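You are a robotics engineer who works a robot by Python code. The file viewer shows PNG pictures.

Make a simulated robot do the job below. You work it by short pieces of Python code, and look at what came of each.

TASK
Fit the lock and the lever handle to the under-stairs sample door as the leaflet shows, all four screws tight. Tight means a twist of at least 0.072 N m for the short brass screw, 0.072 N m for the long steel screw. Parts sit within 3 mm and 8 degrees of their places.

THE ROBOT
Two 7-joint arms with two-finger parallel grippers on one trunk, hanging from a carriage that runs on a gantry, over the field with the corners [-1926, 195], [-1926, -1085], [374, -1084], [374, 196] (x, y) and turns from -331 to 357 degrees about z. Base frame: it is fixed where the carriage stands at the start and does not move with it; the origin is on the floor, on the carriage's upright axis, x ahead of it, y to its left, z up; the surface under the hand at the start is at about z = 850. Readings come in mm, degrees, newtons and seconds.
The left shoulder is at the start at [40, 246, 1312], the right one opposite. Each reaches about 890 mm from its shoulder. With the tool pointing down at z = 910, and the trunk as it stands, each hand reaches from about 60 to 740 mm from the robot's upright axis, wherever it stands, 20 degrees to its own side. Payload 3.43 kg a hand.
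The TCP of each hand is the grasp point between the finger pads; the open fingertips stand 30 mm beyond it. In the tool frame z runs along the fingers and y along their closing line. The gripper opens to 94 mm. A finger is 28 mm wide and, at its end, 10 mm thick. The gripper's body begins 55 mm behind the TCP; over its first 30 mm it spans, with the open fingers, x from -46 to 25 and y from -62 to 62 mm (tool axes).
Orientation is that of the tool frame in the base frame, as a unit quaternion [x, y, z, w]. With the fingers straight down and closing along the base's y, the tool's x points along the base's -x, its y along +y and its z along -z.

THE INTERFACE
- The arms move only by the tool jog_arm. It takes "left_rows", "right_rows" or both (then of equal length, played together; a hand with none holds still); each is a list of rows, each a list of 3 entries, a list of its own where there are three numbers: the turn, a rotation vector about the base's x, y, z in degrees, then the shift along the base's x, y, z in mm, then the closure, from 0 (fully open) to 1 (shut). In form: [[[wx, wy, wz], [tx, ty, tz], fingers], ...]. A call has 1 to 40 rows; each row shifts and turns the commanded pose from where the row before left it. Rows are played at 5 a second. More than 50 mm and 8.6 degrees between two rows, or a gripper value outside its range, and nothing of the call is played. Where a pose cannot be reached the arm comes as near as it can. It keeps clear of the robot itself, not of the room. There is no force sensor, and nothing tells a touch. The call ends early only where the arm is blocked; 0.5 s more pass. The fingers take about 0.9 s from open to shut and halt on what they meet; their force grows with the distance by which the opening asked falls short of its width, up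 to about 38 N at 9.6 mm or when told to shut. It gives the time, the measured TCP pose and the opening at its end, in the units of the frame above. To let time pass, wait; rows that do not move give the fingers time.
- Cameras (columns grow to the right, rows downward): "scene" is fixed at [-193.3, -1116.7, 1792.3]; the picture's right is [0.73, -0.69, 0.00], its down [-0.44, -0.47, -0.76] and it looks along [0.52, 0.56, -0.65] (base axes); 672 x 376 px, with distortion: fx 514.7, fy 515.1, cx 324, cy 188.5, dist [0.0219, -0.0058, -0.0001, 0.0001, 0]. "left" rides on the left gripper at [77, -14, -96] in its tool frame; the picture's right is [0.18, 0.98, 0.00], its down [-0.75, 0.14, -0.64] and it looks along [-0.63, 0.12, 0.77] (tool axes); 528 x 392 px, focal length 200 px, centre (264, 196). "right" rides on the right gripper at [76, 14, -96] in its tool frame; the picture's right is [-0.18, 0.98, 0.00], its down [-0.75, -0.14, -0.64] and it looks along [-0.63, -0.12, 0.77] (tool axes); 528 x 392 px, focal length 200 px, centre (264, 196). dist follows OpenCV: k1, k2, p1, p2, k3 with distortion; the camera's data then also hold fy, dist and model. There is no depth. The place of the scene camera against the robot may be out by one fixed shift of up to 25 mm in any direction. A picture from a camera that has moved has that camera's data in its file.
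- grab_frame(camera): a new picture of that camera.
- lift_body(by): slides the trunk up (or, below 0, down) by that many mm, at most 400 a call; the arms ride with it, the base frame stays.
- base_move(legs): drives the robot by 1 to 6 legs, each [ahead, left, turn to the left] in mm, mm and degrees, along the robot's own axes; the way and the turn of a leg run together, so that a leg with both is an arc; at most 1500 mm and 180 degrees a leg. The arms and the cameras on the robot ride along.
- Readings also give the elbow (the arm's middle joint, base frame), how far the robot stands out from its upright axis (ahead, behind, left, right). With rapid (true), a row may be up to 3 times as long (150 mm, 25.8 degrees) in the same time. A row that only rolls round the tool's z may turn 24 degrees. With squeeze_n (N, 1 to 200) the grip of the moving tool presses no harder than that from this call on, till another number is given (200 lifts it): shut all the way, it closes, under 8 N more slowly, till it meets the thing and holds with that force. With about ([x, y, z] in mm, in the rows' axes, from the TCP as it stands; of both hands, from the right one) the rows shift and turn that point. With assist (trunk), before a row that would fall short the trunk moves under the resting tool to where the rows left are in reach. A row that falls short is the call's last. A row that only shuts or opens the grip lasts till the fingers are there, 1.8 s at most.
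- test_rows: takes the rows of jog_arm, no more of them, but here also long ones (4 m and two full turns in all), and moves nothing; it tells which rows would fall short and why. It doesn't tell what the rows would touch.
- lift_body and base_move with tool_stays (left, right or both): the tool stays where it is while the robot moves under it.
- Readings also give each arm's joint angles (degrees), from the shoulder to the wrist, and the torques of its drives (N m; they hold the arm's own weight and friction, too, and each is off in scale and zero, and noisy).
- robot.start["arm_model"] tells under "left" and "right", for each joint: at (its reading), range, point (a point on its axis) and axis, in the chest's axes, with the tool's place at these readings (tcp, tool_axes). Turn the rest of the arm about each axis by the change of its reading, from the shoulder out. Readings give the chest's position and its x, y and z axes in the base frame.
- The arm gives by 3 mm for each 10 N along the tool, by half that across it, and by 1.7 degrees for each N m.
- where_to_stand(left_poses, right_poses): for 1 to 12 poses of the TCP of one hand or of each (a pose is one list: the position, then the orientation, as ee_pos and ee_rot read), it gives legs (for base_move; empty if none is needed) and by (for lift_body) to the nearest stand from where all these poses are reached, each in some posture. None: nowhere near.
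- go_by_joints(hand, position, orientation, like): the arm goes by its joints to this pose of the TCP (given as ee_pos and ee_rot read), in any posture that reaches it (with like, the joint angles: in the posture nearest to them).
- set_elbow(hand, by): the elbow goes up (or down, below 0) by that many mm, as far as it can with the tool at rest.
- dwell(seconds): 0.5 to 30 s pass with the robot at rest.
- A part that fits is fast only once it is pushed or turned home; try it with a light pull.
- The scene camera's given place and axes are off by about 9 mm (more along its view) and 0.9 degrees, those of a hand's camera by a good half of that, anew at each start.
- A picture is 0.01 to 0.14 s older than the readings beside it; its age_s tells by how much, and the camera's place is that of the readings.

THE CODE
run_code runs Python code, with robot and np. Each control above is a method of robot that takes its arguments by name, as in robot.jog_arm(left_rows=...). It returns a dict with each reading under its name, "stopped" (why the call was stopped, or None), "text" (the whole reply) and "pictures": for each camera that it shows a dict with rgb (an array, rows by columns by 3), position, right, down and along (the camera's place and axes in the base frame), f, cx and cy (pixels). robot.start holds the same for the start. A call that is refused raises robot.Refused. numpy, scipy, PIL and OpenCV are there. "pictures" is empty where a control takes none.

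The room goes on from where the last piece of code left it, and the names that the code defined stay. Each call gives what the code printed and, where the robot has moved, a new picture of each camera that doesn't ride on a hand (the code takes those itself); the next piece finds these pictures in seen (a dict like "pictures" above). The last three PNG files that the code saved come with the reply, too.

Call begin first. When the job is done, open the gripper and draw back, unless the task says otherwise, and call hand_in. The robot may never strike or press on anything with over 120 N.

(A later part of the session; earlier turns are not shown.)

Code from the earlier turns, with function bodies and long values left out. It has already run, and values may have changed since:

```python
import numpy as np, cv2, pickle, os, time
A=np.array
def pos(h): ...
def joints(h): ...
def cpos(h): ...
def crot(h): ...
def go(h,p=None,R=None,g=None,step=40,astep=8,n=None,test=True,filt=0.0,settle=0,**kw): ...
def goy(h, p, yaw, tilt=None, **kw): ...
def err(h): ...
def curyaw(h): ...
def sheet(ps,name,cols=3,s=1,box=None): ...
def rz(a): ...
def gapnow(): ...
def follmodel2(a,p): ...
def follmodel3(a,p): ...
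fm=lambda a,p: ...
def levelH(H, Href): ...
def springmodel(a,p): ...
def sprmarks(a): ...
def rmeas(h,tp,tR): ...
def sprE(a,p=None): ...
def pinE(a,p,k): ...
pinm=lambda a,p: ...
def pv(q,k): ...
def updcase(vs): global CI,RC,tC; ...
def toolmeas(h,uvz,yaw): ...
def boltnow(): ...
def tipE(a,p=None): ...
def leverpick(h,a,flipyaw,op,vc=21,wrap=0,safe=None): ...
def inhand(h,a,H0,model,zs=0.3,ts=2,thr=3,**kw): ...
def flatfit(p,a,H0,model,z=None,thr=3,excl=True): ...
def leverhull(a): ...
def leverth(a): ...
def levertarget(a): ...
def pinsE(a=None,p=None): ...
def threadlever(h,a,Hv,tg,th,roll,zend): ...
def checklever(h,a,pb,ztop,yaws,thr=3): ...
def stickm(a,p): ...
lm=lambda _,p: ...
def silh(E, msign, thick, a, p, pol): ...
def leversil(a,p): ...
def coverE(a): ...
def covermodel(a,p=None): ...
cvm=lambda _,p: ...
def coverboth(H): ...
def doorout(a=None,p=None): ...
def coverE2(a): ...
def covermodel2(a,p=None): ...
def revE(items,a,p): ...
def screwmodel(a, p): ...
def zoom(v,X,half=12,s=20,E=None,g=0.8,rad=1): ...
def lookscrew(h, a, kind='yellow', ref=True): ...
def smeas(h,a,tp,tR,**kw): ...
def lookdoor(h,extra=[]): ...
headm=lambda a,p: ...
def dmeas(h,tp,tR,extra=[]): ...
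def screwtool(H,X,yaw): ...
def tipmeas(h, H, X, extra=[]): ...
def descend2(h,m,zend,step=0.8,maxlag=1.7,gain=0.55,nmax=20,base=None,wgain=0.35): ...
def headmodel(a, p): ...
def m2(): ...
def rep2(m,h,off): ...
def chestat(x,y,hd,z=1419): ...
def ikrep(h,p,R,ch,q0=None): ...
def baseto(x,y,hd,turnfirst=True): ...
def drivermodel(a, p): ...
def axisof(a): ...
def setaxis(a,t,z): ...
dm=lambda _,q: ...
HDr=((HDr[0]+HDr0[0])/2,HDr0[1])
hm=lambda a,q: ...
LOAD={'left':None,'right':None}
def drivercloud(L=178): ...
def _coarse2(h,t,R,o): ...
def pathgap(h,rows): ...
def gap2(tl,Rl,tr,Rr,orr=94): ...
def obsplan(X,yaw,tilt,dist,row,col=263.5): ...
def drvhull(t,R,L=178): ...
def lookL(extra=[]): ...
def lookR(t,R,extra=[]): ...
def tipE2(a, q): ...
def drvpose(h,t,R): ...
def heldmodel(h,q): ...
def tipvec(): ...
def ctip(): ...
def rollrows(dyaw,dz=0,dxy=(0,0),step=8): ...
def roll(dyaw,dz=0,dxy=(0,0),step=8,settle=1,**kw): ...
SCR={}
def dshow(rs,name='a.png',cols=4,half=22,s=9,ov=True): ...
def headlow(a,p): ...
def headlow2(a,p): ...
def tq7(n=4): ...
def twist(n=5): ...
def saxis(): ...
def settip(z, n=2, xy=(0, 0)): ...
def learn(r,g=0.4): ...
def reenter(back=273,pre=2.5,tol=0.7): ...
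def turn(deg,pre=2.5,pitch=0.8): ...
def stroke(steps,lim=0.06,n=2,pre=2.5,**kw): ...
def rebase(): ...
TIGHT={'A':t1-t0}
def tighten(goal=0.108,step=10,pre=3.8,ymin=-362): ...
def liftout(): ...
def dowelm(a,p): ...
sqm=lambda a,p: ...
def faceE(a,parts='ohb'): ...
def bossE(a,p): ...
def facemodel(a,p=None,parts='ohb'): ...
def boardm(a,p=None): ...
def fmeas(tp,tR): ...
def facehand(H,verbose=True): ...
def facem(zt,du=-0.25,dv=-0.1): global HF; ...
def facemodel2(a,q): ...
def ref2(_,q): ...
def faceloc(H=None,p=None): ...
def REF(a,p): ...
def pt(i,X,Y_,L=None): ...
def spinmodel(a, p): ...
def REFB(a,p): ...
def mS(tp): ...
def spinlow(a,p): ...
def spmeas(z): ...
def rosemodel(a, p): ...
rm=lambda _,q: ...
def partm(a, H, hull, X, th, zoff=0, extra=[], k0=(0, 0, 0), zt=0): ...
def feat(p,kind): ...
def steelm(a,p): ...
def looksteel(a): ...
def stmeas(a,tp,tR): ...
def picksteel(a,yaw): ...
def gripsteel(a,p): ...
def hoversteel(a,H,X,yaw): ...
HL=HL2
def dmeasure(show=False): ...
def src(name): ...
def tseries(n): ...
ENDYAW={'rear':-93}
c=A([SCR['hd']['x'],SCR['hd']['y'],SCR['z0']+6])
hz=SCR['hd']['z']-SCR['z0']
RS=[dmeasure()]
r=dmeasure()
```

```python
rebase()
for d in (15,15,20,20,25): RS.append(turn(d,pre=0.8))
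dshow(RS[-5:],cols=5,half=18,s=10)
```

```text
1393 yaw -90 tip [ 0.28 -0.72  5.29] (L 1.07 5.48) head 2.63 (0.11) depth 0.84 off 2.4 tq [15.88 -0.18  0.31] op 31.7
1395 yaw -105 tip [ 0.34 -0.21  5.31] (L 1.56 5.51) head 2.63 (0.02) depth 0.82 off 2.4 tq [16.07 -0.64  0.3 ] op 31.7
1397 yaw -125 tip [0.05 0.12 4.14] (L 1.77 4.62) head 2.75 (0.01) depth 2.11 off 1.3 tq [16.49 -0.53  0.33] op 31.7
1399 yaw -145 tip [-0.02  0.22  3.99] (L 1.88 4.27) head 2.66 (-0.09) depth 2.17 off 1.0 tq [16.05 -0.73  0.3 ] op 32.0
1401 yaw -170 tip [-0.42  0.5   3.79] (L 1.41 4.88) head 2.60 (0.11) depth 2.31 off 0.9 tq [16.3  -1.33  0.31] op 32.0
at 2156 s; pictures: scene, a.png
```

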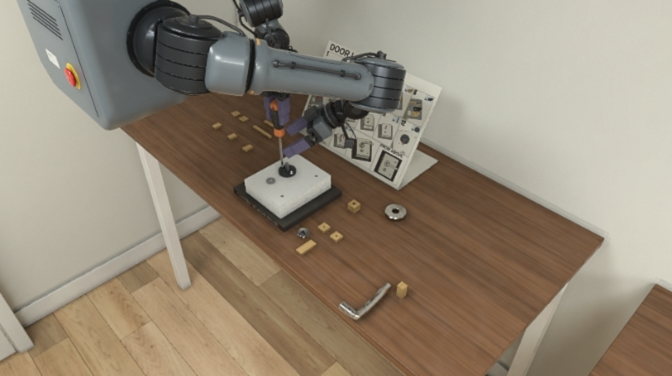

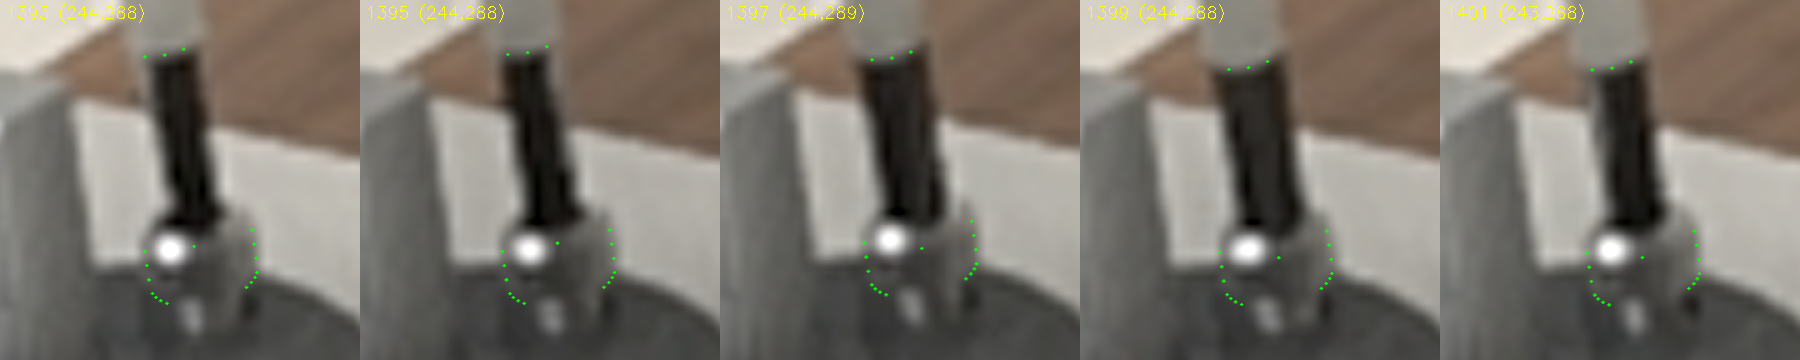

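```python
RS,stop=stroke((65,65,60),lim=0.05,n=2)
ALL=list(RS)
for k in range(2):
    if stop: break
    r=reenter(); rebase()
    if r['hz']+3.5-r['tip'][2]<1.6: print('not in'); break
    RS,stop=stroke((63,70,70,70),lim=0.05,n=2); ALL+=RS
dshow(ALL[::2],cols=6,half=18,s=9)
```

```text
1403 yaw -235 tip [-0.75  1.26  3.27] (L 0.57 4.02) head 2.49 (0.06) depth 2.72 off 2.2 tq [13.95 -1.44  0.31] op 31.7
    twist 0.012
1405 yaw -300 tip [0.2  0.43 3.74] (L -0.36 4.08) head 2.31 (0.05) depth 2.07 off 2.8 tq [13.47 -1.05  0.33] op 31.7
    twist -0.012
1407 yaw -360 tip [ 1.21 -0.16  3.96] (L 0.21 3.52) head 2.10 (-0.00) depth 1.64 off 3.2 tq [14.63 -0.97  0.25] op 31.7
    twist -0.025
1409 yaw -87 tip [ 0.73 -0.5   8.47] (L 1.07 8.88) head 2.29 (0.20) depth -2.69 off -0.7 tq [18.65 -0.28  0.32] op 31.7
1411 yaw -87 tip [ 0.59 -0.48  8.5 ] (L 0.94 8.83) head 2.31 (0.21) depth -2.70 off -0.5 tq [18.96 -0.61  0.3 ] op 31.7
1413 yaw -87 tip [ 0.5  -0.51  3.88] (L 1.05 4.15) head 2.26 (0.06) depth 1.87 off 2.8 tq [17.19  0.17  0.44] op 31.7
1415 yaw -150 tip [0.06 0.35 3.36] (L 1.79 4.02) head 2.04 (0.09) depth 2.18 off 2.6 tq [16.28 -0.71  0.32] op 31.7
    twist 0.022
1417 yaw -220 tip [-0.23  0.69  3.06] (L 0.90 4.23) head 1.85 (0.03) depth 2.28 off 2.6 tq [15.64 -1.32  0.3 ] op 31.7
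    twist -0.022
1419 yaw -290 tip [0.22 0.6  3.21] (L 0.09 3.87) head 1.84 (0.08) depth 2.13 off 2.9 tq [14.67 -0.83  0.3 ] op 31.7
    twist 0.002
1421 yaw -360 tip [1.2  0.14 3.2 ] (L 0.20 3.02) head 1.71 (0.12) depth 2.00 off 2.9 tq [15.99 -1.79  0.33] op 31.7
    twist 0.002
1423 yaw -87 tip [-0.79  0.17  9.48] (L 1.14 9.65) head 1.65 (0.25) depth -4.33 off 0.7 tq [18.87 -0.04  0.33] op 31.7
1425 yaw -87 tip [ 0.01 -0.2   9.27] (L 1.00 9.37) head 1.80 (0.53) depth -3.96 off 1.2 tq [18.62 -0.06  0.34] op 31.7
1427 yaw -87 tip [ 0.29 -0.67  3.26] (L 0.87 3.56) head 1.74 (0.07) depth 1.98 off 3.6 tq [17.4  -0.25  0.39] op 31.7
1429 yaw -150 tip [0.11 0.33 2.8 ] (L 1.82 3.49) head 1.60 (0.09) depth 2.29 off 2.6 tq [16.97 -0.84  0.34] op 31.7
    twist 0.035
1431 yaw -220 tip [-0.29  0.75  2.38] (L 0.91 3.64) head 1.47 (0.08) depth 2.59 off 2.3 tq [14.86 -1.02  0.28] op 31.7
    twist -0.025
1433 yaw -290 tip [-0.04  0.61  2.47] (L -0.09 2.93) head 1.32 (0.01) depth 2.35 off 2.6 tq [15.59 -1.45  0.38] op 31.7
    twist 0.015
1435 yaw -360 tip [1.21 0.11 2.83] (L 0.21 2.39) head 1.13 (0.07) depth 1.80 off 3.1 tq [16.01 -1.76  0.23] op 31.7
    twist -0.028
at 2209 s; pictures: scene, a.png
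```

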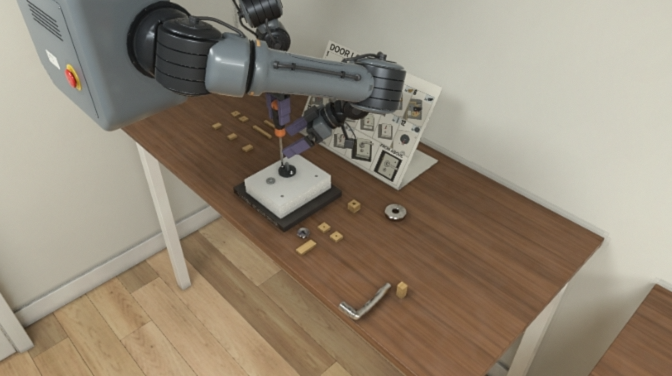

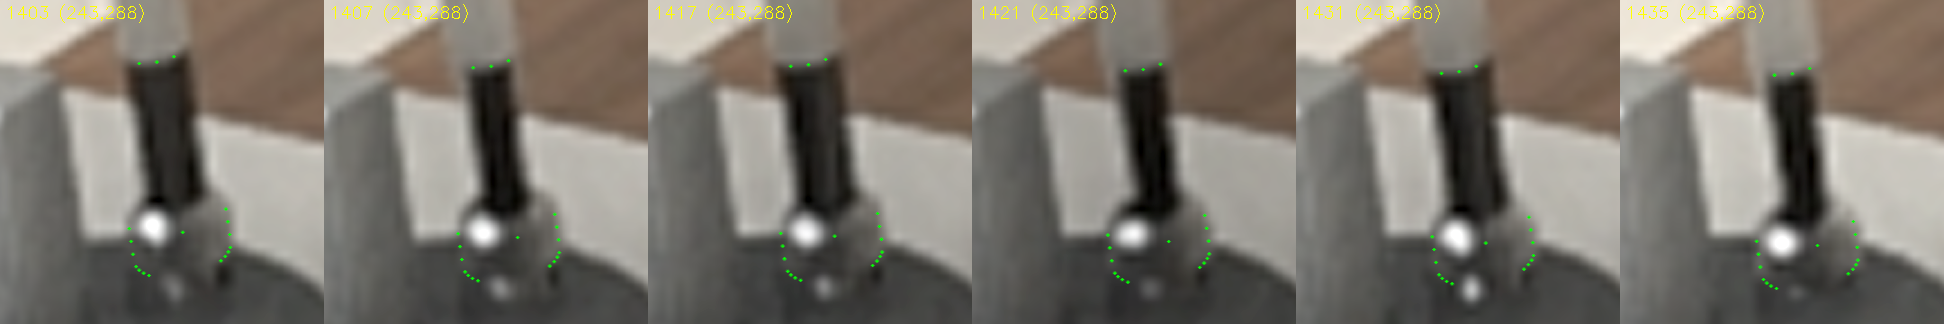

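```python
def stroke2(steps,pre=2.7,n=3):
    RS=[];prev=0
    for d in steps:
        r=turn(d,pre=pre); s=tseries(n); r['s']=s; RS.append(r); print('     ',s,'%.3f'%s.mean())
        if s.mean()<-0.055 or (s[0]<-0.085 and prev<-0.05): return RS,True
        prev=s[0]
    return RS,False
r=reenter(); rebase(); RS,stop=stroke2((63,70,70,70),n=2); ALL=list(RS)
if not stop:
    r=reenter(); rebase(); RS,stop=stroke2((23,)+(25,)*10); ALL+=RS
print(stop); dshow(ALL[::3],cols=5,half=18,s=9)
```

```text
1437 yaw -87 tip [-0.18  0.18  8.5 ] (L 1.16 8.81) head 1.21 (0.14) depth -3.79 off 0.3 tq [18.49 -1.04  0.27] op 31.7
1439 yaw -87 tip [ 0.36 -0.58  2.59] (L 1.03 2.97) head 1.21 (-0.01) depth 2.12 off 3.0 tq [15.91 -0.13  0.39] op 31.7
1441 yaw -150 tip [0.03 0.38 2.12] (L 1.82 3.01) head 1.11 (-0.06) depth 2.49 off 2.7 tq [16.76 -0.7   0.28] op 31.7
      [-0.04  0.03 -0.01] -0.007
1443 yaw -220 tip [-0.15  0.59  1.89] (L 0.88 3.24) head 0.93 (-0.02) depth 2.54 off 2.5 tq [16.17 -1.51  0.33] op 31.6
      [ 0.01 -0.01 -0.01] -0.003
1445 yaw -290 tip [-0.08  0.78  1.86] (L -0.15 2.63) head 0.82 (0.01) depth 2.47 off 2.7 tq [15.46 -1.54  0.22] op 31.6
      [-0.11 -0.01  0.03] -0.030
1447 yaw -360 tip [0.69 0.04 2.03] (L 0.04 1.89) head 0.40 (0.04) depth 1.87 off 3.0 tq [15.44 -0.92  0.4 ] op 31.6
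      [ 0.08 -0.02 -0.03] 0.010
1449 yaw -87 tip [-0.36  1.37  8.25] (L 0.93 8.59) head 0.04 (-0.01) depth -4.71 off 0.7 tq [18.33 -0.41  0.29] op 31.6
1451 yaw -87 tip [0.3  0.86 7.9 ] (L 1.13 8.19) head -0.10 (-0.10) depth -4.50 off 1.2 tq [18.08 -0.81  0.3 ] op 31.6
1453 yaw -87 tip [0.71 0.4  7.04] (L 1.07 7.35) head 0.01 (-0.04) depth -3.52 off 0.7 tq [18.76 -0.52  0.42] op 31.6
1455 yaw -87 tip [0.59 0.52 6.56] (L 1.03 6.99) head 0.41 (-0.03) depth -2.65 off 0.2 tq [18.68 -0.72  0.33] op 31.6
1457 yaw -87 tip [ 0.43 -0.5   2.18] (L 1.12 2.57) head 0.54 (0.15) depth 1.86 off 3.7 tq [16.95 -0.02  0.4 ] op 31.6
1459 yaw -110 tip [0.48 0.06 1.96] (L 1.80 2.20) head 0.55 (0.09) depth 2.09 off 3.1 tq [17.2  -0.93  0.28] op 31.6
      [-0.04  0.02 -0.01 -0.02] -0.013
1461 yaw -135 tip [0.14 0.33 1.63] (L 1.86 2.08) head 0.15 (0.35) depth 2.02 off 2.7 tq [16.19 -0.94  0.38] op 31.6
      [ 0.05 -0.01 -0.04 -0.02] -0.005
1463 yaw -160 tip [-0.04  0.48  1.57] (L 1.64 3.49) head 0.30 (0.33) depth 2.23 off 3.1 tq [16.23 -1.17  0.33] op 31.6
      [ 0.01  0.03  0.01 -0.01] 0.010
1465 yaw -185 tip [-1.19  0.4   0.96] (L 1.12 2.26) head 0.19 (0.21) depth 2.74 off 2.3 tq [15.2  -1.08  0.29] op 31.6
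      [-0.04  0.02 -0.02  0.02] -0.005
1467 yaw -210 tip [-0.05  0.38  1.39] (L 0.95 3.11) head 0.08 (0.04) depth 2.18 off 2.9 tq [15.38 -0.99  0.3 ] op 31.6
      [-0.03  0.02 -0.02 -0.01] -0.010
1469 yaw -235 tip [-0.57  0.9   1.  ] (L 0.58 1.69) head 0.18 (0.07) depth 2.68 off 2.6 tq [13.85 -0.75  0.36] op 31.6
      [ 0.03  0.01  0.02 -0.03] 0.007
1471 yaw -260 tip [-0.44  0.66  1.03] (L 0.04 1.87) head -0.05 (0.13) depth 2.43 off 2.5 tq [16.24 -2.12  0.37] op 31.6
      [ 0.04  0.04 -0.05  0.02] 0.013
1473 yaw -285 tip [-0.03  0.57  1.24] (L 0.09 1.82) head -0.19 (-0.02) depth 2.07 off 2.8 tq [14.91 -1.25  0.37] op 31.6
      [ 0.04 -0.04 -0.03  0.01] -0.005
1475 yaw -310 tip [0.07 0.29 1.26] (L -0.29 1.42) head -0.21 (0.28) depth 2.03 off 2.9 tq [15.81 -1.18  0.3 ] op 31.6
      [-0.03 -0.01 -0.03 -0.01] -0.020
1477 yaw -335 tip [0.29 0.04 1.31] (L -0.39 1.34) head -0.16 (0.09) depth 2.04 off 2.9 tq [15.78 -1.16  0.36] op 31.6
      [ 0.03 -0.04  0.02  0.02] 0.007
1479 yaw -360 tip [ 0.12 -0.39  1.31] (L -0.47 1.39) head -0.25 (0.11) depth 1.95 off 2.9 tq [16.02 -1.7   0.29] op 31.6
      [-0.04  0.03  0.03  0.01] 0.007
False
at 2271 s; pictures: scene, a.png
```

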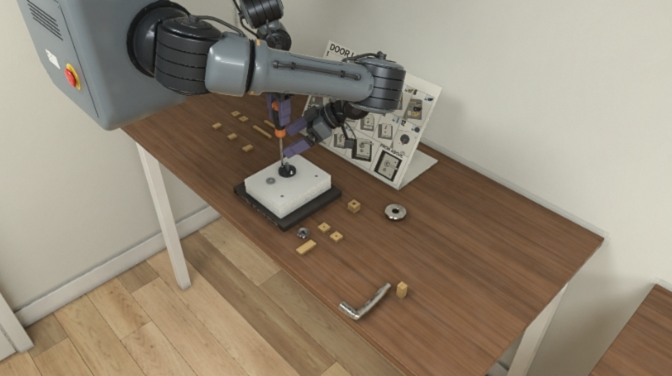

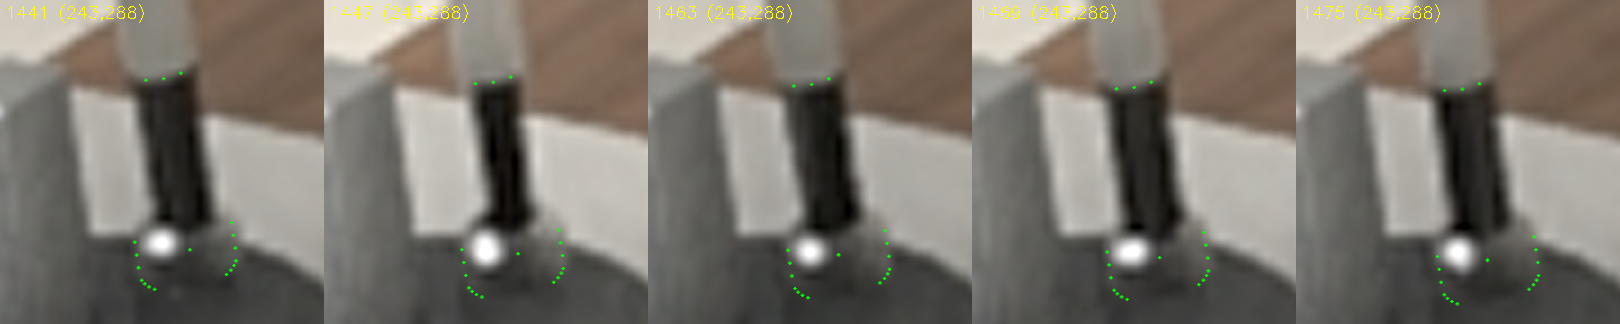

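```python
r=reenter(); rebase(); RS,stop=stroke2((21,)+(18,)*14,pre=3.0)
print(stop); dshow(RS[-4:],cols=5,half=18,s=9)
```

```text
1481 yaw -87 tip [-0.11 -0.56  6.81] (L 0.93 7.11) head -0.21 (-0.02) depth -3.53 off -0.0 tq [19.48 -0.14  0.26] op 31.6
1483 yaw -87 tip [ 0.11 -0.49  1.38] (L 0.72 1.92) head -0.39 (0.13) depth 1.72 off 3.0 tq [16.12 -0.34  0.3 ] op 31.6
1485 yaw -108 tip [0.38 0.15 1.31] (L 1.55 1.47) head -0.66 (0.21) depth 1.52 off 3.2 tq [17.11 -0.07  0.32] op 31.6
      [-0.01  0.02  0.01  0.02] 0.010
1487 yaw -126 tip [0.23 0.16 1.24] (L 1.47 1.67) head -0.83 (0.30) depth 1.42 off 3.1 tq [17.   -0.68  0.44] op 31.6
      [0.12 0.02 0.01 0.03] 0.045
1489 yaw -144 tip [0.18 0.37 1.11] (L 1.76 1.83) head -0.92 (0.42) depth 1.47 off 3.0 tq [15.95 -0.36  0.34] op 31.7
      [ 0.02  0.04 -0.1  -0.02] -0.015
1491 yaw -162 tip [-0.    0.35  4.07] (L 1.33 3.24) head -0.96 (0.44) depth -1.52 off 6.0 tq [15.73 -0.42  0.42] op 31.4
      [ 0.09 -0.03 -0.04 -0.01] 0.002
1493 yaw -180 tip [-1.08  0.35  0.56] (L 1.13 1.98) head -1.00 (0.26) depth 1.94 off 2.5 tq [16.76 -0.66  0.26] op 31.4
      [-0.06  0.02 -0.04  0.02] -0.015
1495 yaw -198 tip [-0.08  0.51  0.9 ] (L 1.34 1.84) head -0.97 (0.48) depth 1.63 off 2.8 tq [14.39 -1.2   0.28] op 31.4
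      [-0.04 -0.04 -0.04 -0.04] -0.040
1497 yaw -216 tip [-0.01  0.4   0.93] (L 0.83 2.11) head -1.02 (0.10) depth 1.55 off 2.8 tq [16.23 -1.14  0.29] op 31.4
      [-0.04 -0.04 -0.01  0.04] -0.012
1499 yaw -234 tip [-0.37  0.75  0.7 ] (L 0.68 1.23) head -1.03 (0.37) depth 1.77 off 2.6 tq [15.6  -1.15  0.24] op 31.4
      [-0.09 -0.03  0.02 -0.04] -0.035
1501 yaw -252 tip [-0.45  0.75  0.7 ] (L 0.35 1.15) head -1.01 (0.12) depth 1.79 off 2.6 tq [15.2  -0.69  0.24] op 31.4
      [-0.09  0.03 -0.04 -0.08] -0.045
True
at 2303 s; pictures: scene, a.png
```

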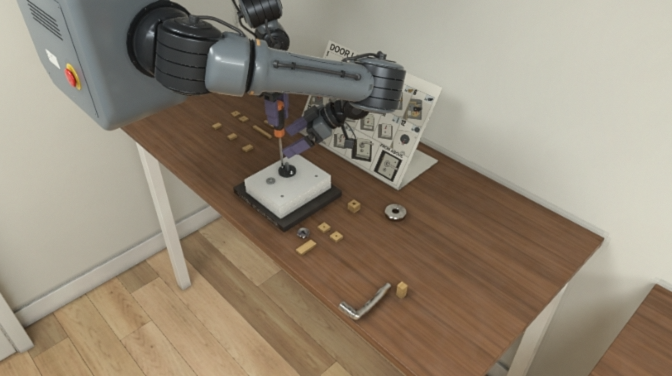

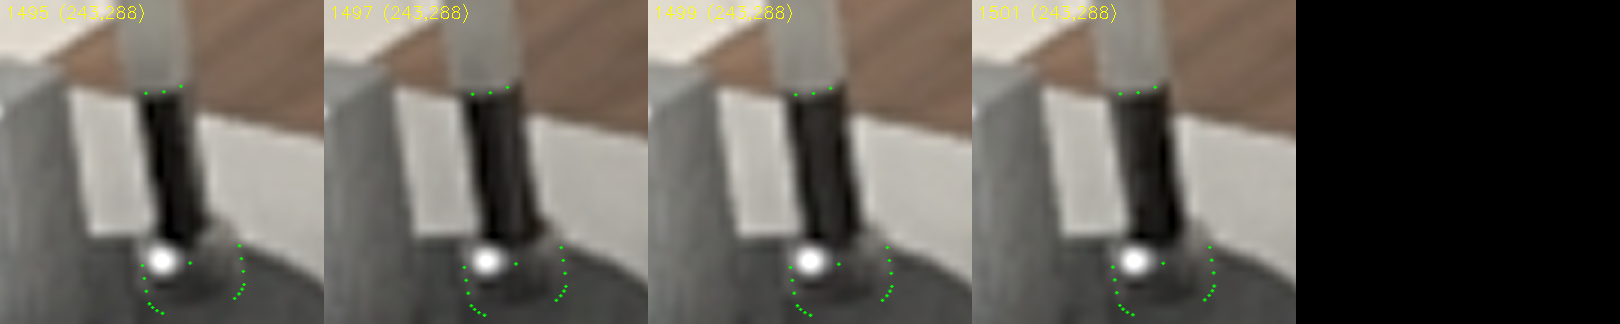

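```python
def creep(n,step=4,nd=2,pre=3.6,hz=-0.3):
    out=[]
    for k in range(n):
        d=saxis()+[0,0,SCR['in']-pre]-SCR['o']-ctip(); roll(-step,dz=d[2],dxy=d[:2])
        s=tseries(nd); out.append(s)
    out=A(out); SCR['hd']['z']=SCR['z0']+hz
    print('yaw %.0f'%curyaw('left'),'first',out[:,0],'means',np.round(out.mean(0),3)); return out,dmeasure()
for k in range(5):
    o,r=creep(4)
    if o[:,0].mean()<-0.115 or o[:,1:].mean()<-0.095 or r['tip'][2]>1.8: break
dshow([r],cols=1)
```

```text
yaw -268 first [-0.16  0.01 -0.08 -0.04] means [-0.07 -0.07 -0.04]
1503 yaw -268 tip [-0.41  0.27  0.77] (L -0.25 1.53) head -0.44 (-0.08) depth 2.30 off 3.3 tq [14.56 -0.96  0.26] op 31.4
yaw -284 first [-0.09 -0.06 -0.1  -0.1 ] means [-0.09 -0.08 -0.04]
1505 yaw -284 tip [-0.1   0.52  0.71] (L 0.06 1.56) head -0.78 (0.15) depth 2.00 off 3.2 tq [14.46 -1.38  0.25] op 31.4
yaw -300 first [-0.18 -0.16 -0.16 -0.12] means [-0.15 -0.07 -0.04]
1507 yaw -300 tip [0.09 0.38 0.89] (L -0.08 1.24) head -0.81 (0.28) depth 1.80 off 3.4 tq [15.12 -1.36  0.27] op 31.4
at 2323 s; pictures: scene, a.png
```

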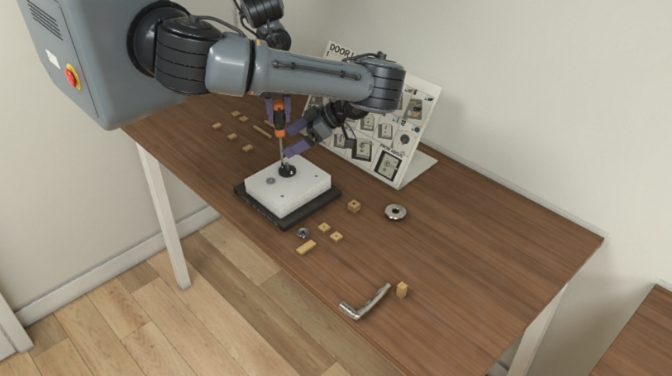

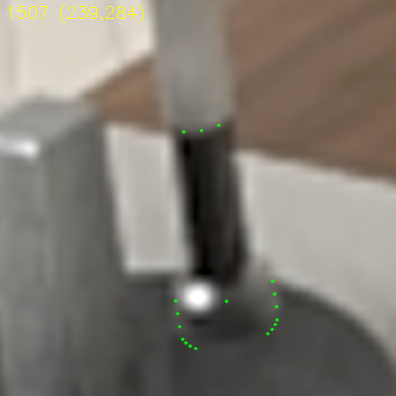

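```python
SCR['hd']['z']=SCR['z0']-0.3
ENDYAW['front']=curyaw('left')
r,t0=liftout(); print('zero',t0)
out=[]
for k in range(8):
    roll(-4); out.append(tseries(2))
out=A(out); print('air first',out[:,0],np.round(out.mean(0),3),curyaw('left'))
```

```text
1509 yaw -299 tip [-0.37  1.11  9.52] (L -0.06 10.02) head -0.62 (0.32) depth -6.65 off 1.2 tq [17.74 -2.24  0.38] op 31.4
zero 0.008124999999999993
air first [ 0.01 -0.03 -0.04  0.04  0.02  0.02  0.02 -0.01] [ 0.    0.02 -0.  ] -330.9999999999994
at 2345 s; pictures: scene
```

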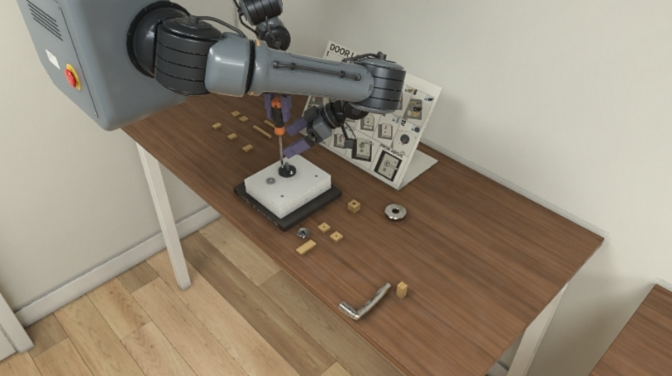

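```python
SCR['hd']['z']=SCR['z0']-0.3
r=reenter(back=(ENDYAW['front']+180+3)-curyaw('left')); rebase(); print('in',tseries(5))
o,r=creep(3,step=3,nd=5); print(o); dshow([r],cols=1)
```

```text
1511 yaw -117 tip [ 0.45 -0.83  6.67] (L 1.51 7.10) head -0.74 (0.00) depth -3.91 off 0.6 tq [18.56 -0.64  0.24] op 31.4
1513 yaw -117 tip [ 0.64 -0.91  6.23] (L 1.56 6.43) head -0.81 (0.15) depth -3.54 off 0.6 tq [18.39 -0.65  0.28] op 31.4
1515 yaw -117 tip [ 0.58 -0.91  6.05] (L 1.61 6.24) head -0.89 (0.18) depth -3.43 off 0.4 tq [18.94 -0.36  0.26] op 31.4
1517 yaw -117 tip [-0.18 -0.15  6.68] (L 1.62 6.93) head -0.91 (0.10) depth -4.09 off 0.9 tq [18.4  -0.1   0.34] op 31.4
1519 yaw -117 tip [0.36 0.05 0.99] (L 1.56 1.41) head -1.01 (0.24) depth 1.50 off 3.4 tq [16.93  0.04  0.34] op 31.4
in [ 0.02 -0.02 -0.04  0.04 -0.03 -0.04]
yaw -126 first [-0.15 -0.18 -0.04] means [-0.12 -0.07 -0.05 -0.02 -0.02 -0.06]
1521 yaw -126 tip [0.16 0.15 0.93] (L 1.50 1.34) head -0.65 (-0.01) depth 1.92 off 3.4 tq [16.28  0.19  0.24] op 31.3
[[-0.15 -0.08 -0.04  0.02 -0.03 -0.04]
 [-0.18 -0.03 -0.08 -0.01  0.02 -0.06]
 [-0.04 -0.1  -0.03 -0.08 -0.06 -0.09]]
at 2366 s; pictures: scene, a.png
```

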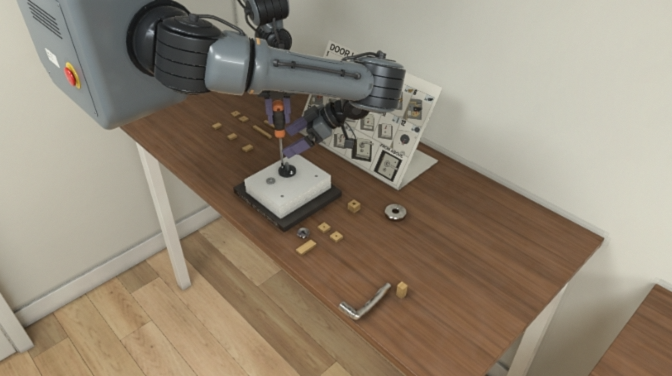

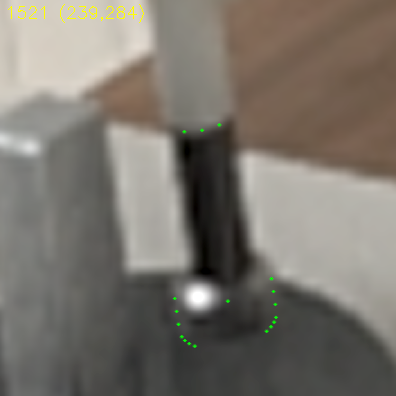

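```python
o,r=creep(4,step=4,nd=5); print(o); ENDYAW['front']=curyaw('left')
SCR['hd']['z']=SCR['z0']-0.3
r,t0=liftout(); print('zero',t0); dshow([r],cols=1,ov=False)
```

```text
yaw -142 first [-0.18 -0.14 -0.18 -0.24] means [-0.18 -0.12 -0.07 -0.07 -0.04 -0.06]
1523 yaw -142 tip [0.2  0.14 0.9 ] (L 1.58 1.32) head -0.66 (0.17) depth 1.93 off 3.4 tq [16.08  0.27  0.29] op 31.3
[[-0.18 -0.09 -0.12 -0.04 -0.02 -0.04]
 [-0.14 -0.12 -0.02 -0.12 -0.04 -0.06]
 [-0.18 -0.1  -0.1  -0.09 -0.06 -0.09]
 [-0.24 -0.16 -0.04 -0.02 -0.04 -0.04]]
1525 yaw -141 tip [-1.69  1.09  8.34] (L 1.62 8.67) head -0.64 (-0.17) depth -5.49 off 0.0 tq [19.01 -0.61  0.35] op 31.3
zero -0.0006250000000000422
at 2388 s; pictures: scene, a.png
```

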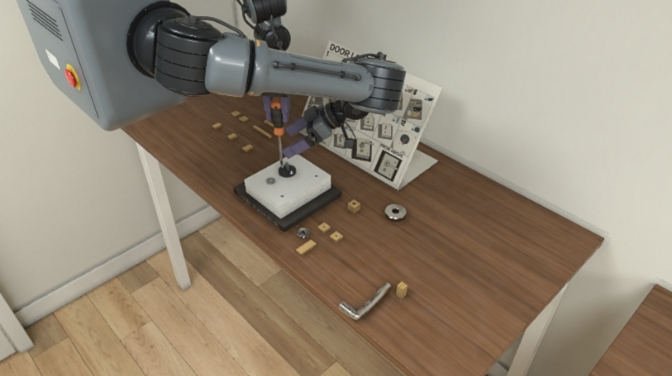

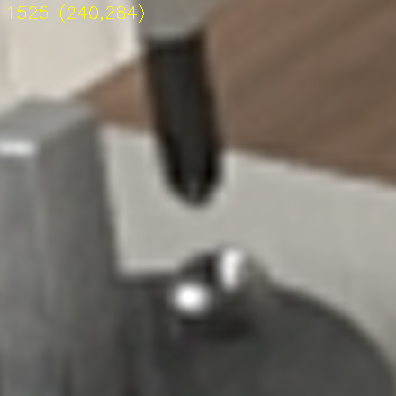

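```python
TIGHT['front']=-0.18
settip(45,n=5); rebase()
back=rz(135)@A([-1.,0,0])
go('right',cpos('right')+back*50+[0,0,40],crot('right'),0.0,step=12)
print(pos('left'),pos('right'),gapnow(),LOAD.keys(),HDr,HL)
for n in 'go goy nudge gof park byjoints ikrep chest chestat baseto base pathgap gapnow viewpose inhand partm descend2 servo approach'.split():
    s=src(n); print('#',s[0] if s else n); print(s[1] if s else None)
```

```text
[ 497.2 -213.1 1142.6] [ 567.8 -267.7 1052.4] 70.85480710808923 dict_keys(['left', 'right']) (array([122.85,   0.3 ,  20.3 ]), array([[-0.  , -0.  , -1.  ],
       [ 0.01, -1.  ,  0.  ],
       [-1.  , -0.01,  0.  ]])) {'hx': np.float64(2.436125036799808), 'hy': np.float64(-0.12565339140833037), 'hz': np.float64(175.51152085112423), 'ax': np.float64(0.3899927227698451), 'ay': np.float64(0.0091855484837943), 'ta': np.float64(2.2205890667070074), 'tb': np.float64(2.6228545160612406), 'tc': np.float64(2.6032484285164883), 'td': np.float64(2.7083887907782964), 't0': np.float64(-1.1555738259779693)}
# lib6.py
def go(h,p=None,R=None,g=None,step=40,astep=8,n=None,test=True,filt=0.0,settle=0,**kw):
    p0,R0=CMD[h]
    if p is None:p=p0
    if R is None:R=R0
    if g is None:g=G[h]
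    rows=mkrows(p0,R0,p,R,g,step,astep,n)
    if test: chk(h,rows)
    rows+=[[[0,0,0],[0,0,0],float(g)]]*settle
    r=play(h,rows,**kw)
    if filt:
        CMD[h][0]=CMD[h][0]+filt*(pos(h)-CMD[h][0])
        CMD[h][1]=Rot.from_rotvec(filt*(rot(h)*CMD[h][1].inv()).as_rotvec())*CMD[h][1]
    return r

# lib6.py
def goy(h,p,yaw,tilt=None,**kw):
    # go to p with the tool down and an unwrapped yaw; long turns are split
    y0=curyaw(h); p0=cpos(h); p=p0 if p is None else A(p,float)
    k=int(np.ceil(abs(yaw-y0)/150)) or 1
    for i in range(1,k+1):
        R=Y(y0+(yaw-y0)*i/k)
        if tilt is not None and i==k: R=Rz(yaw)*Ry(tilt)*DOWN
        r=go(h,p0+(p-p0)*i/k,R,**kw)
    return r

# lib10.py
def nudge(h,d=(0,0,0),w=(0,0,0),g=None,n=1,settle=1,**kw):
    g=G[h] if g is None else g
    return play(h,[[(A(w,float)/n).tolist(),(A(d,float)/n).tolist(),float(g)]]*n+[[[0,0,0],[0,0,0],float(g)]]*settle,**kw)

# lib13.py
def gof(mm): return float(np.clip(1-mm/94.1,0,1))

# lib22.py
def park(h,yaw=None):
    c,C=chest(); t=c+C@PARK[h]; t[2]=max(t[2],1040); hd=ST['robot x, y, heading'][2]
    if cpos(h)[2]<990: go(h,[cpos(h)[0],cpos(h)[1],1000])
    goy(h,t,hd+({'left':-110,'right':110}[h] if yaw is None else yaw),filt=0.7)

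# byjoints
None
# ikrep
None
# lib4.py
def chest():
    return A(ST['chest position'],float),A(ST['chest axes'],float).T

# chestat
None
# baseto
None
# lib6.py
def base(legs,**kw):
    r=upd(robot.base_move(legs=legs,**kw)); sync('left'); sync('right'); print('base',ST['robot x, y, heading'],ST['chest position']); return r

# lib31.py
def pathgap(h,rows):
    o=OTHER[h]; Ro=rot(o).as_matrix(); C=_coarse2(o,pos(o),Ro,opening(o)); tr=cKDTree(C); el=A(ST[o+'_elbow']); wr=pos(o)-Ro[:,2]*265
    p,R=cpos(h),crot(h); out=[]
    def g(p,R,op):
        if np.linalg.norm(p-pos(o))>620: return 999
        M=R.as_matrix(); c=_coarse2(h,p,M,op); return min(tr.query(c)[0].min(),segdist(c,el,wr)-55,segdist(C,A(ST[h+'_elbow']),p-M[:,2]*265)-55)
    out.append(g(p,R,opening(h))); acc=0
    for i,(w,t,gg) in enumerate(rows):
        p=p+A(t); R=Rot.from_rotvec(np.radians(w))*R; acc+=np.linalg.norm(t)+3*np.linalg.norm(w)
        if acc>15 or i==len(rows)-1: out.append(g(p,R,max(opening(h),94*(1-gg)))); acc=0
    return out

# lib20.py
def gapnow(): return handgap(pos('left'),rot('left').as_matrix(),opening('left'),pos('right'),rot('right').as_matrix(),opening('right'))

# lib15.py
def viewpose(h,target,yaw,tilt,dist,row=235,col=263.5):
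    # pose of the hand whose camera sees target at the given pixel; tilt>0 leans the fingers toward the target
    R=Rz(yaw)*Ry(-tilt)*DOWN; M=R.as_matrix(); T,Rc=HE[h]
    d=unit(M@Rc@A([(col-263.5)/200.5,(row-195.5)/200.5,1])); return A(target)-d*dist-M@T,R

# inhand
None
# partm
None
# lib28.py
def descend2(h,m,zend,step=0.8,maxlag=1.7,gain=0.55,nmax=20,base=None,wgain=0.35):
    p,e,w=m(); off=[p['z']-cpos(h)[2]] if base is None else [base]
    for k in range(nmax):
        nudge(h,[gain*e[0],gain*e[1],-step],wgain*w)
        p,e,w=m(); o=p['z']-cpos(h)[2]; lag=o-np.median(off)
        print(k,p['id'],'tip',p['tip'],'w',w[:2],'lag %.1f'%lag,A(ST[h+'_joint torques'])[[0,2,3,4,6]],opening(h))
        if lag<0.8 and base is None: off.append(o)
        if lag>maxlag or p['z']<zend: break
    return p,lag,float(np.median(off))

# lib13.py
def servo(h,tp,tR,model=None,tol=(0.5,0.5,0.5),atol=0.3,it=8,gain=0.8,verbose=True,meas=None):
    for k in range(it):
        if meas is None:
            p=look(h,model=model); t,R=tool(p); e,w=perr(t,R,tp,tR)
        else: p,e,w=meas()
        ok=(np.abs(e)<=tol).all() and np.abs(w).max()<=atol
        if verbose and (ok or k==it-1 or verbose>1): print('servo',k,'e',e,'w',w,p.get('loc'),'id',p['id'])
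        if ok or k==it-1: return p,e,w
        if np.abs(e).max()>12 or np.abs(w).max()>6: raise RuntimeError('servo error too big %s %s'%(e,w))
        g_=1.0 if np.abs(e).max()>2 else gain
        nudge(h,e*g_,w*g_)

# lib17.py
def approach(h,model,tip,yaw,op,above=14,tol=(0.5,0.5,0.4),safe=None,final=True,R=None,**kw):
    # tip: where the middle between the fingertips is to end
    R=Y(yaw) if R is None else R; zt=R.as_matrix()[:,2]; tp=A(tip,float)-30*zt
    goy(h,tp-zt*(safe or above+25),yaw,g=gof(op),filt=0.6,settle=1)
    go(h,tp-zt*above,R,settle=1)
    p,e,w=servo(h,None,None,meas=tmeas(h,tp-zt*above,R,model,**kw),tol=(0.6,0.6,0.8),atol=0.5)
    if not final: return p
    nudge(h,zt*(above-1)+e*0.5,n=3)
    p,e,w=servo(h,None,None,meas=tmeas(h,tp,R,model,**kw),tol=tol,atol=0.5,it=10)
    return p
at 2391 s; pictures: scene
```

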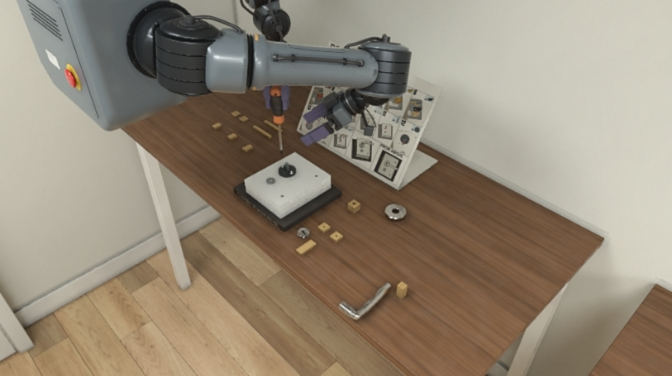

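```python
go('left',cpos('left')+[0,0,20],crot('left'),1.0)
goy('left',[540.7,-59.8,1150],-90,step=20,settle=2,filt=0.7)
print(pos('left'),ctip(),joints('left'),joints('right'))
for n in 'mkrows chk _coarse2 _coarse drivermodel heldmodel drvhull tmeas rmeas look grab tool localize fit seg circ xf revE setaxis axisof pose_of loc setpose relpose held toolfor perr setexcl handhulls lookdoor tri zoom ortho overlay sheet pt pxs feat'.split():
    s=src(n); print('#',s[0] if s else n); print(s[1].rstrip() if s else None)
```

```text
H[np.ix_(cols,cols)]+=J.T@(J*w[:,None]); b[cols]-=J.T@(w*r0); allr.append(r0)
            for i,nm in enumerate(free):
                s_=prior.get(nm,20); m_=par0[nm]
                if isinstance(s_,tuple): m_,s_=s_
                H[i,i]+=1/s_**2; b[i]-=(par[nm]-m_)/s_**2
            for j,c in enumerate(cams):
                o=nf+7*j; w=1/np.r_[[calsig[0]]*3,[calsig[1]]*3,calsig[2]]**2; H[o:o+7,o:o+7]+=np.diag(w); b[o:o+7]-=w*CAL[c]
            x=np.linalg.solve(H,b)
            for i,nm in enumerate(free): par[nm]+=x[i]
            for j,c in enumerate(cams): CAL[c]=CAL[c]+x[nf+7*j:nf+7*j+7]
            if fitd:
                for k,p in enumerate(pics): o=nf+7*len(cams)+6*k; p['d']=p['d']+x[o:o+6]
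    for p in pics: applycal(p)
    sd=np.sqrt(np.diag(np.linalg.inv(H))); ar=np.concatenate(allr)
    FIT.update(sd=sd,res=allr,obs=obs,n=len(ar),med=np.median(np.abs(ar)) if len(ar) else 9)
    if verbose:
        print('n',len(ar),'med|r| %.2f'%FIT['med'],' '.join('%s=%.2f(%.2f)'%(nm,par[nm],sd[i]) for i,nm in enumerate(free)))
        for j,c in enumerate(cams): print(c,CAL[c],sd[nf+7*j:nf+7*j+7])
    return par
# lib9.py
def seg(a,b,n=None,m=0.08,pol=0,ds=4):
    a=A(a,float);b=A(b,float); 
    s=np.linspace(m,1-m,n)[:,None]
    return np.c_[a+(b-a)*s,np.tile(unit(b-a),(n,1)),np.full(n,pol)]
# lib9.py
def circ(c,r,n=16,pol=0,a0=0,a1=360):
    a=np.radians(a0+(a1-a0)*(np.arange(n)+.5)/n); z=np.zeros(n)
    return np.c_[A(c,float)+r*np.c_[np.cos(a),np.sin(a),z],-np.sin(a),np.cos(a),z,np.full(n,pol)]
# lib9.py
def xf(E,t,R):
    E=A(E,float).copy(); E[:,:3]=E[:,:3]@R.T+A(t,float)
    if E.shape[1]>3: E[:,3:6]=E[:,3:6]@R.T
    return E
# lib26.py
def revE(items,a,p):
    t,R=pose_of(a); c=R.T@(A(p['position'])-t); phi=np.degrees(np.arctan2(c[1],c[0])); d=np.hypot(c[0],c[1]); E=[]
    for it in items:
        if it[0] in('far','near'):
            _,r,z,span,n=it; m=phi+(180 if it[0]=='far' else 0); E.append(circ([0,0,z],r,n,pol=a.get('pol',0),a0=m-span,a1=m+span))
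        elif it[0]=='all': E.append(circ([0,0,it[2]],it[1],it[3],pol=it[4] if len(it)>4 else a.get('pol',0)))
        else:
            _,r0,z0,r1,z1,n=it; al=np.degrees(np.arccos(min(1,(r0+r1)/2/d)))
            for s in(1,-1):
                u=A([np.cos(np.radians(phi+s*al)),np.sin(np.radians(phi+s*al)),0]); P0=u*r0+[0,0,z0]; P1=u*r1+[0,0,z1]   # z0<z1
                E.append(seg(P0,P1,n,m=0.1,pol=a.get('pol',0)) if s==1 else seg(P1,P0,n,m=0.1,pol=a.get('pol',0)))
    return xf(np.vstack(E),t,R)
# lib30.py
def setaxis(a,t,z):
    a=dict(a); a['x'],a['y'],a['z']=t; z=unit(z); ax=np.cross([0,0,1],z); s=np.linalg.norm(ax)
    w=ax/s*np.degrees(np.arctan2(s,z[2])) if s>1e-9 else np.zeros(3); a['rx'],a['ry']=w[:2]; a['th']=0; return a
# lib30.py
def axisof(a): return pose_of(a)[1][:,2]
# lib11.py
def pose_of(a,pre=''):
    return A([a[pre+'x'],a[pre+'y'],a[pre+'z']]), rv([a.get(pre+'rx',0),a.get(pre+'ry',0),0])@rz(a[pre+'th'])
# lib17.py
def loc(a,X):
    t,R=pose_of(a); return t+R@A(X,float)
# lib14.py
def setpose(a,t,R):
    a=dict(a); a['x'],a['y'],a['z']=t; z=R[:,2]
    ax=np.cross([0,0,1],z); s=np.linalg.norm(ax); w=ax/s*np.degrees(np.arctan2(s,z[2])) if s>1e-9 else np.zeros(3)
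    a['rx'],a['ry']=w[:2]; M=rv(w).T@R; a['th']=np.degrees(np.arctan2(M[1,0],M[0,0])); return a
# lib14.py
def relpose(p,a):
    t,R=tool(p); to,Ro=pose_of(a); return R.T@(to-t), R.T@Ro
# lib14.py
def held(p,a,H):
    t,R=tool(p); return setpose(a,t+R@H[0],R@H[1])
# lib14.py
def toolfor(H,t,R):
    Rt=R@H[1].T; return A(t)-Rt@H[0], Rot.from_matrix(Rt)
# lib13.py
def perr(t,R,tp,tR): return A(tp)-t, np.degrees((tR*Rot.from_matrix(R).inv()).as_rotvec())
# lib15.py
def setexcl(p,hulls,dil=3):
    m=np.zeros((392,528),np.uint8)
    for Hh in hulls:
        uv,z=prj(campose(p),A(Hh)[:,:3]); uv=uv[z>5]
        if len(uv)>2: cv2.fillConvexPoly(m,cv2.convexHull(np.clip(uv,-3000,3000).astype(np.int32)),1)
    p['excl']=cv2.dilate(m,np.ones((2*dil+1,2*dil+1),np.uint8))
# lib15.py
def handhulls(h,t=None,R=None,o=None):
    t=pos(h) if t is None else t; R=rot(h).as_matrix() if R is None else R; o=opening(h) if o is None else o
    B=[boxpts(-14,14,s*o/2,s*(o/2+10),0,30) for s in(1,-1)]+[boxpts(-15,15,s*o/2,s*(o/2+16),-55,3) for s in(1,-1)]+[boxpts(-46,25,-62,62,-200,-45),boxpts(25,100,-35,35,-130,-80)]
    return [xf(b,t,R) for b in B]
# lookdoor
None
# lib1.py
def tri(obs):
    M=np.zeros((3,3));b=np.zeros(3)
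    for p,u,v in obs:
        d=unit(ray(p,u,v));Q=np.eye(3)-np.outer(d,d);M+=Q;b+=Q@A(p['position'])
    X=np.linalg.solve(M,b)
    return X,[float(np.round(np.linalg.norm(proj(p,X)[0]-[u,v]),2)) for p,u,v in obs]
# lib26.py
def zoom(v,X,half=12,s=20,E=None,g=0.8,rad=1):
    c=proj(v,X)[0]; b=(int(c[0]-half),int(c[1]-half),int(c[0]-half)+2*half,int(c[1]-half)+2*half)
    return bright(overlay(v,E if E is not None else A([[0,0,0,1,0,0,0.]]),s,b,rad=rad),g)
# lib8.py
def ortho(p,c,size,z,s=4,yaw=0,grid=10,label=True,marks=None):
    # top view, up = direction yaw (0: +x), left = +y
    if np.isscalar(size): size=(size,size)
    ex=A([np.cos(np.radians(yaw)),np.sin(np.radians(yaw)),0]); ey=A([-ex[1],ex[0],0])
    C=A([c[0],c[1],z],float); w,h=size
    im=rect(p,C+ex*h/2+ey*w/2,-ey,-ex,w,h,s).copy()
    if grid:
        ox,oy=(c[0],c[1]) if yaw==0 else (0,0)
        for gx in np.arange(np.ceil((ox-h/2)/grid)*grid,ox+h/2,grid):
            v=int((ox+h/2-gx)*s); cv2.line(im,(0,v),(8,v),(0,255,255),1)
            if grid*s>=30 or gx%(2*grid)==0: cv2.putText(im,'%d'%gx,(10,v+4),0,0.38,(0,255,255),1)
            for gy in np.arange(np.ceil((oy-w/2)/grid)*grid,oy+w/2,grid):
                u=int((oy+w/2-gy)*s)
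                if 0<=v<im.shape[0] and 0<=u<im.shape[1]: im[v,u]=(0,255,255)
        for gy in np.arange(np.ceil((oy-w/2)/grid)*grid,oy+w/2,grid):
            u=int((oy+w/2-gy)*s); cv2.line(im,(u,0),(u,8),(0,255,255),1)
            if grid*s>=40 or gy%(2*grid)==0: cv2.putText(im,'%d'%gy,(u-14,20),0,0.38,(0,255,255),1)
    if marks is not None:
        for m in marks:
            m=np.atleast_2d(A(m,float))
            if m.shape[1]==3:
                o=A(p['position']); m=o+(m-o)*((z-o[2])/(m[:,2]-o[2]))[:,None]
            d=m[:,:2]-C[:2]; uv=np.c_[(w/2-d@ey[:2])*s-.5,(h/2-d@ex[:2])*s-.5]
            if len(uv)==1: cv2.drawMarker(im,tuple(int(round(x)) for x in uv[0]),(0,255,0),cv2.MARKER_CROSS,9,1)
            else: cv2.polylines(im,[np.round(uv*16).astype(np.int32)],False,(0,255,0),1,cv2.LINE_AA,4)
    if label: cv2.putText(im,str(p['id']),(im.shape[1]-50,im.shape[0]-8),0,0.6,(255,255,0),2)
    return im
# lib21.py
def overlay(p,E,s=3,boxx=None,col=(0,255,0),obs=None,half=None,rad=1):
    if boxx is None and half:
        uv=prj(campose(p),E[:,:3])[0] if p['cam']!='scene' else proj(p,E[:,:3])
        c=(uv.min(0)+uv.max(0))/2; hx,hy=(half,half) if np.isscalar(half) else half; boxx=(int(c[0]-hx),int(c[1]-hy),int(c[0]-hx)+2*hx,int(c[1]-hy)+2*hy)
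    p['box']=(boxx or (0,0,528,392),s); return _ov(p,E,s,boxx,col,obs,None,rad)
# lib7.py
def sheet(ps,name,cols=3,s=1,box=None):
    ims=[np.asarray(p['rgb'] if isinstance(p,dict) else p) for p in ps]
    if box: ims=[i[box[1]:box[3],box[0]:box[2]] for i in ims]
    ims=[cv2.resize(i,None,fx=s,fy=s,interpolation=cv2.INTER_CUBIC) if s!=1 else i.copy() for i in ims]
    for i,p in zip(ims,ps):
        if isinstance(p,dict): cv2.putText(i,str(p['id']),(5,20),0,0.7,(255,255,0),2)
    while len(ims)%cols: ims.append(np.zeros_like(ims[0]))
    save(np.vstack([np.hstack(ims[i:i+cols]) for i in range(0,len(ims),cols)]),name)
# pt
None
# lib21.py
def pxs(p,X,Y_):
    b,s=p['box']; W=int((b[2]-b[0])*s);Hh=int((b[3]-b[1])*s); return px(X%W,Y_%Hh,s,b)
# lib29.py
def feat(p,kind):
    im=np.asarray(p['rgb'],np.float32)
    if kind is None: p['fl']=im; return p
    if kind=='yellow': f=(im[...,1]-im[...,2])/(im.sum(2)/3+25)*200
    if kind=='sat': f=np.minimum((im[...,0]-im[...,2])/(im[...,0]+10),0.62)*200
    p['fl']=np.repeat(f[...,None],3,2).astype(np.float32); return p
at 2394 s; pictures: scene
```

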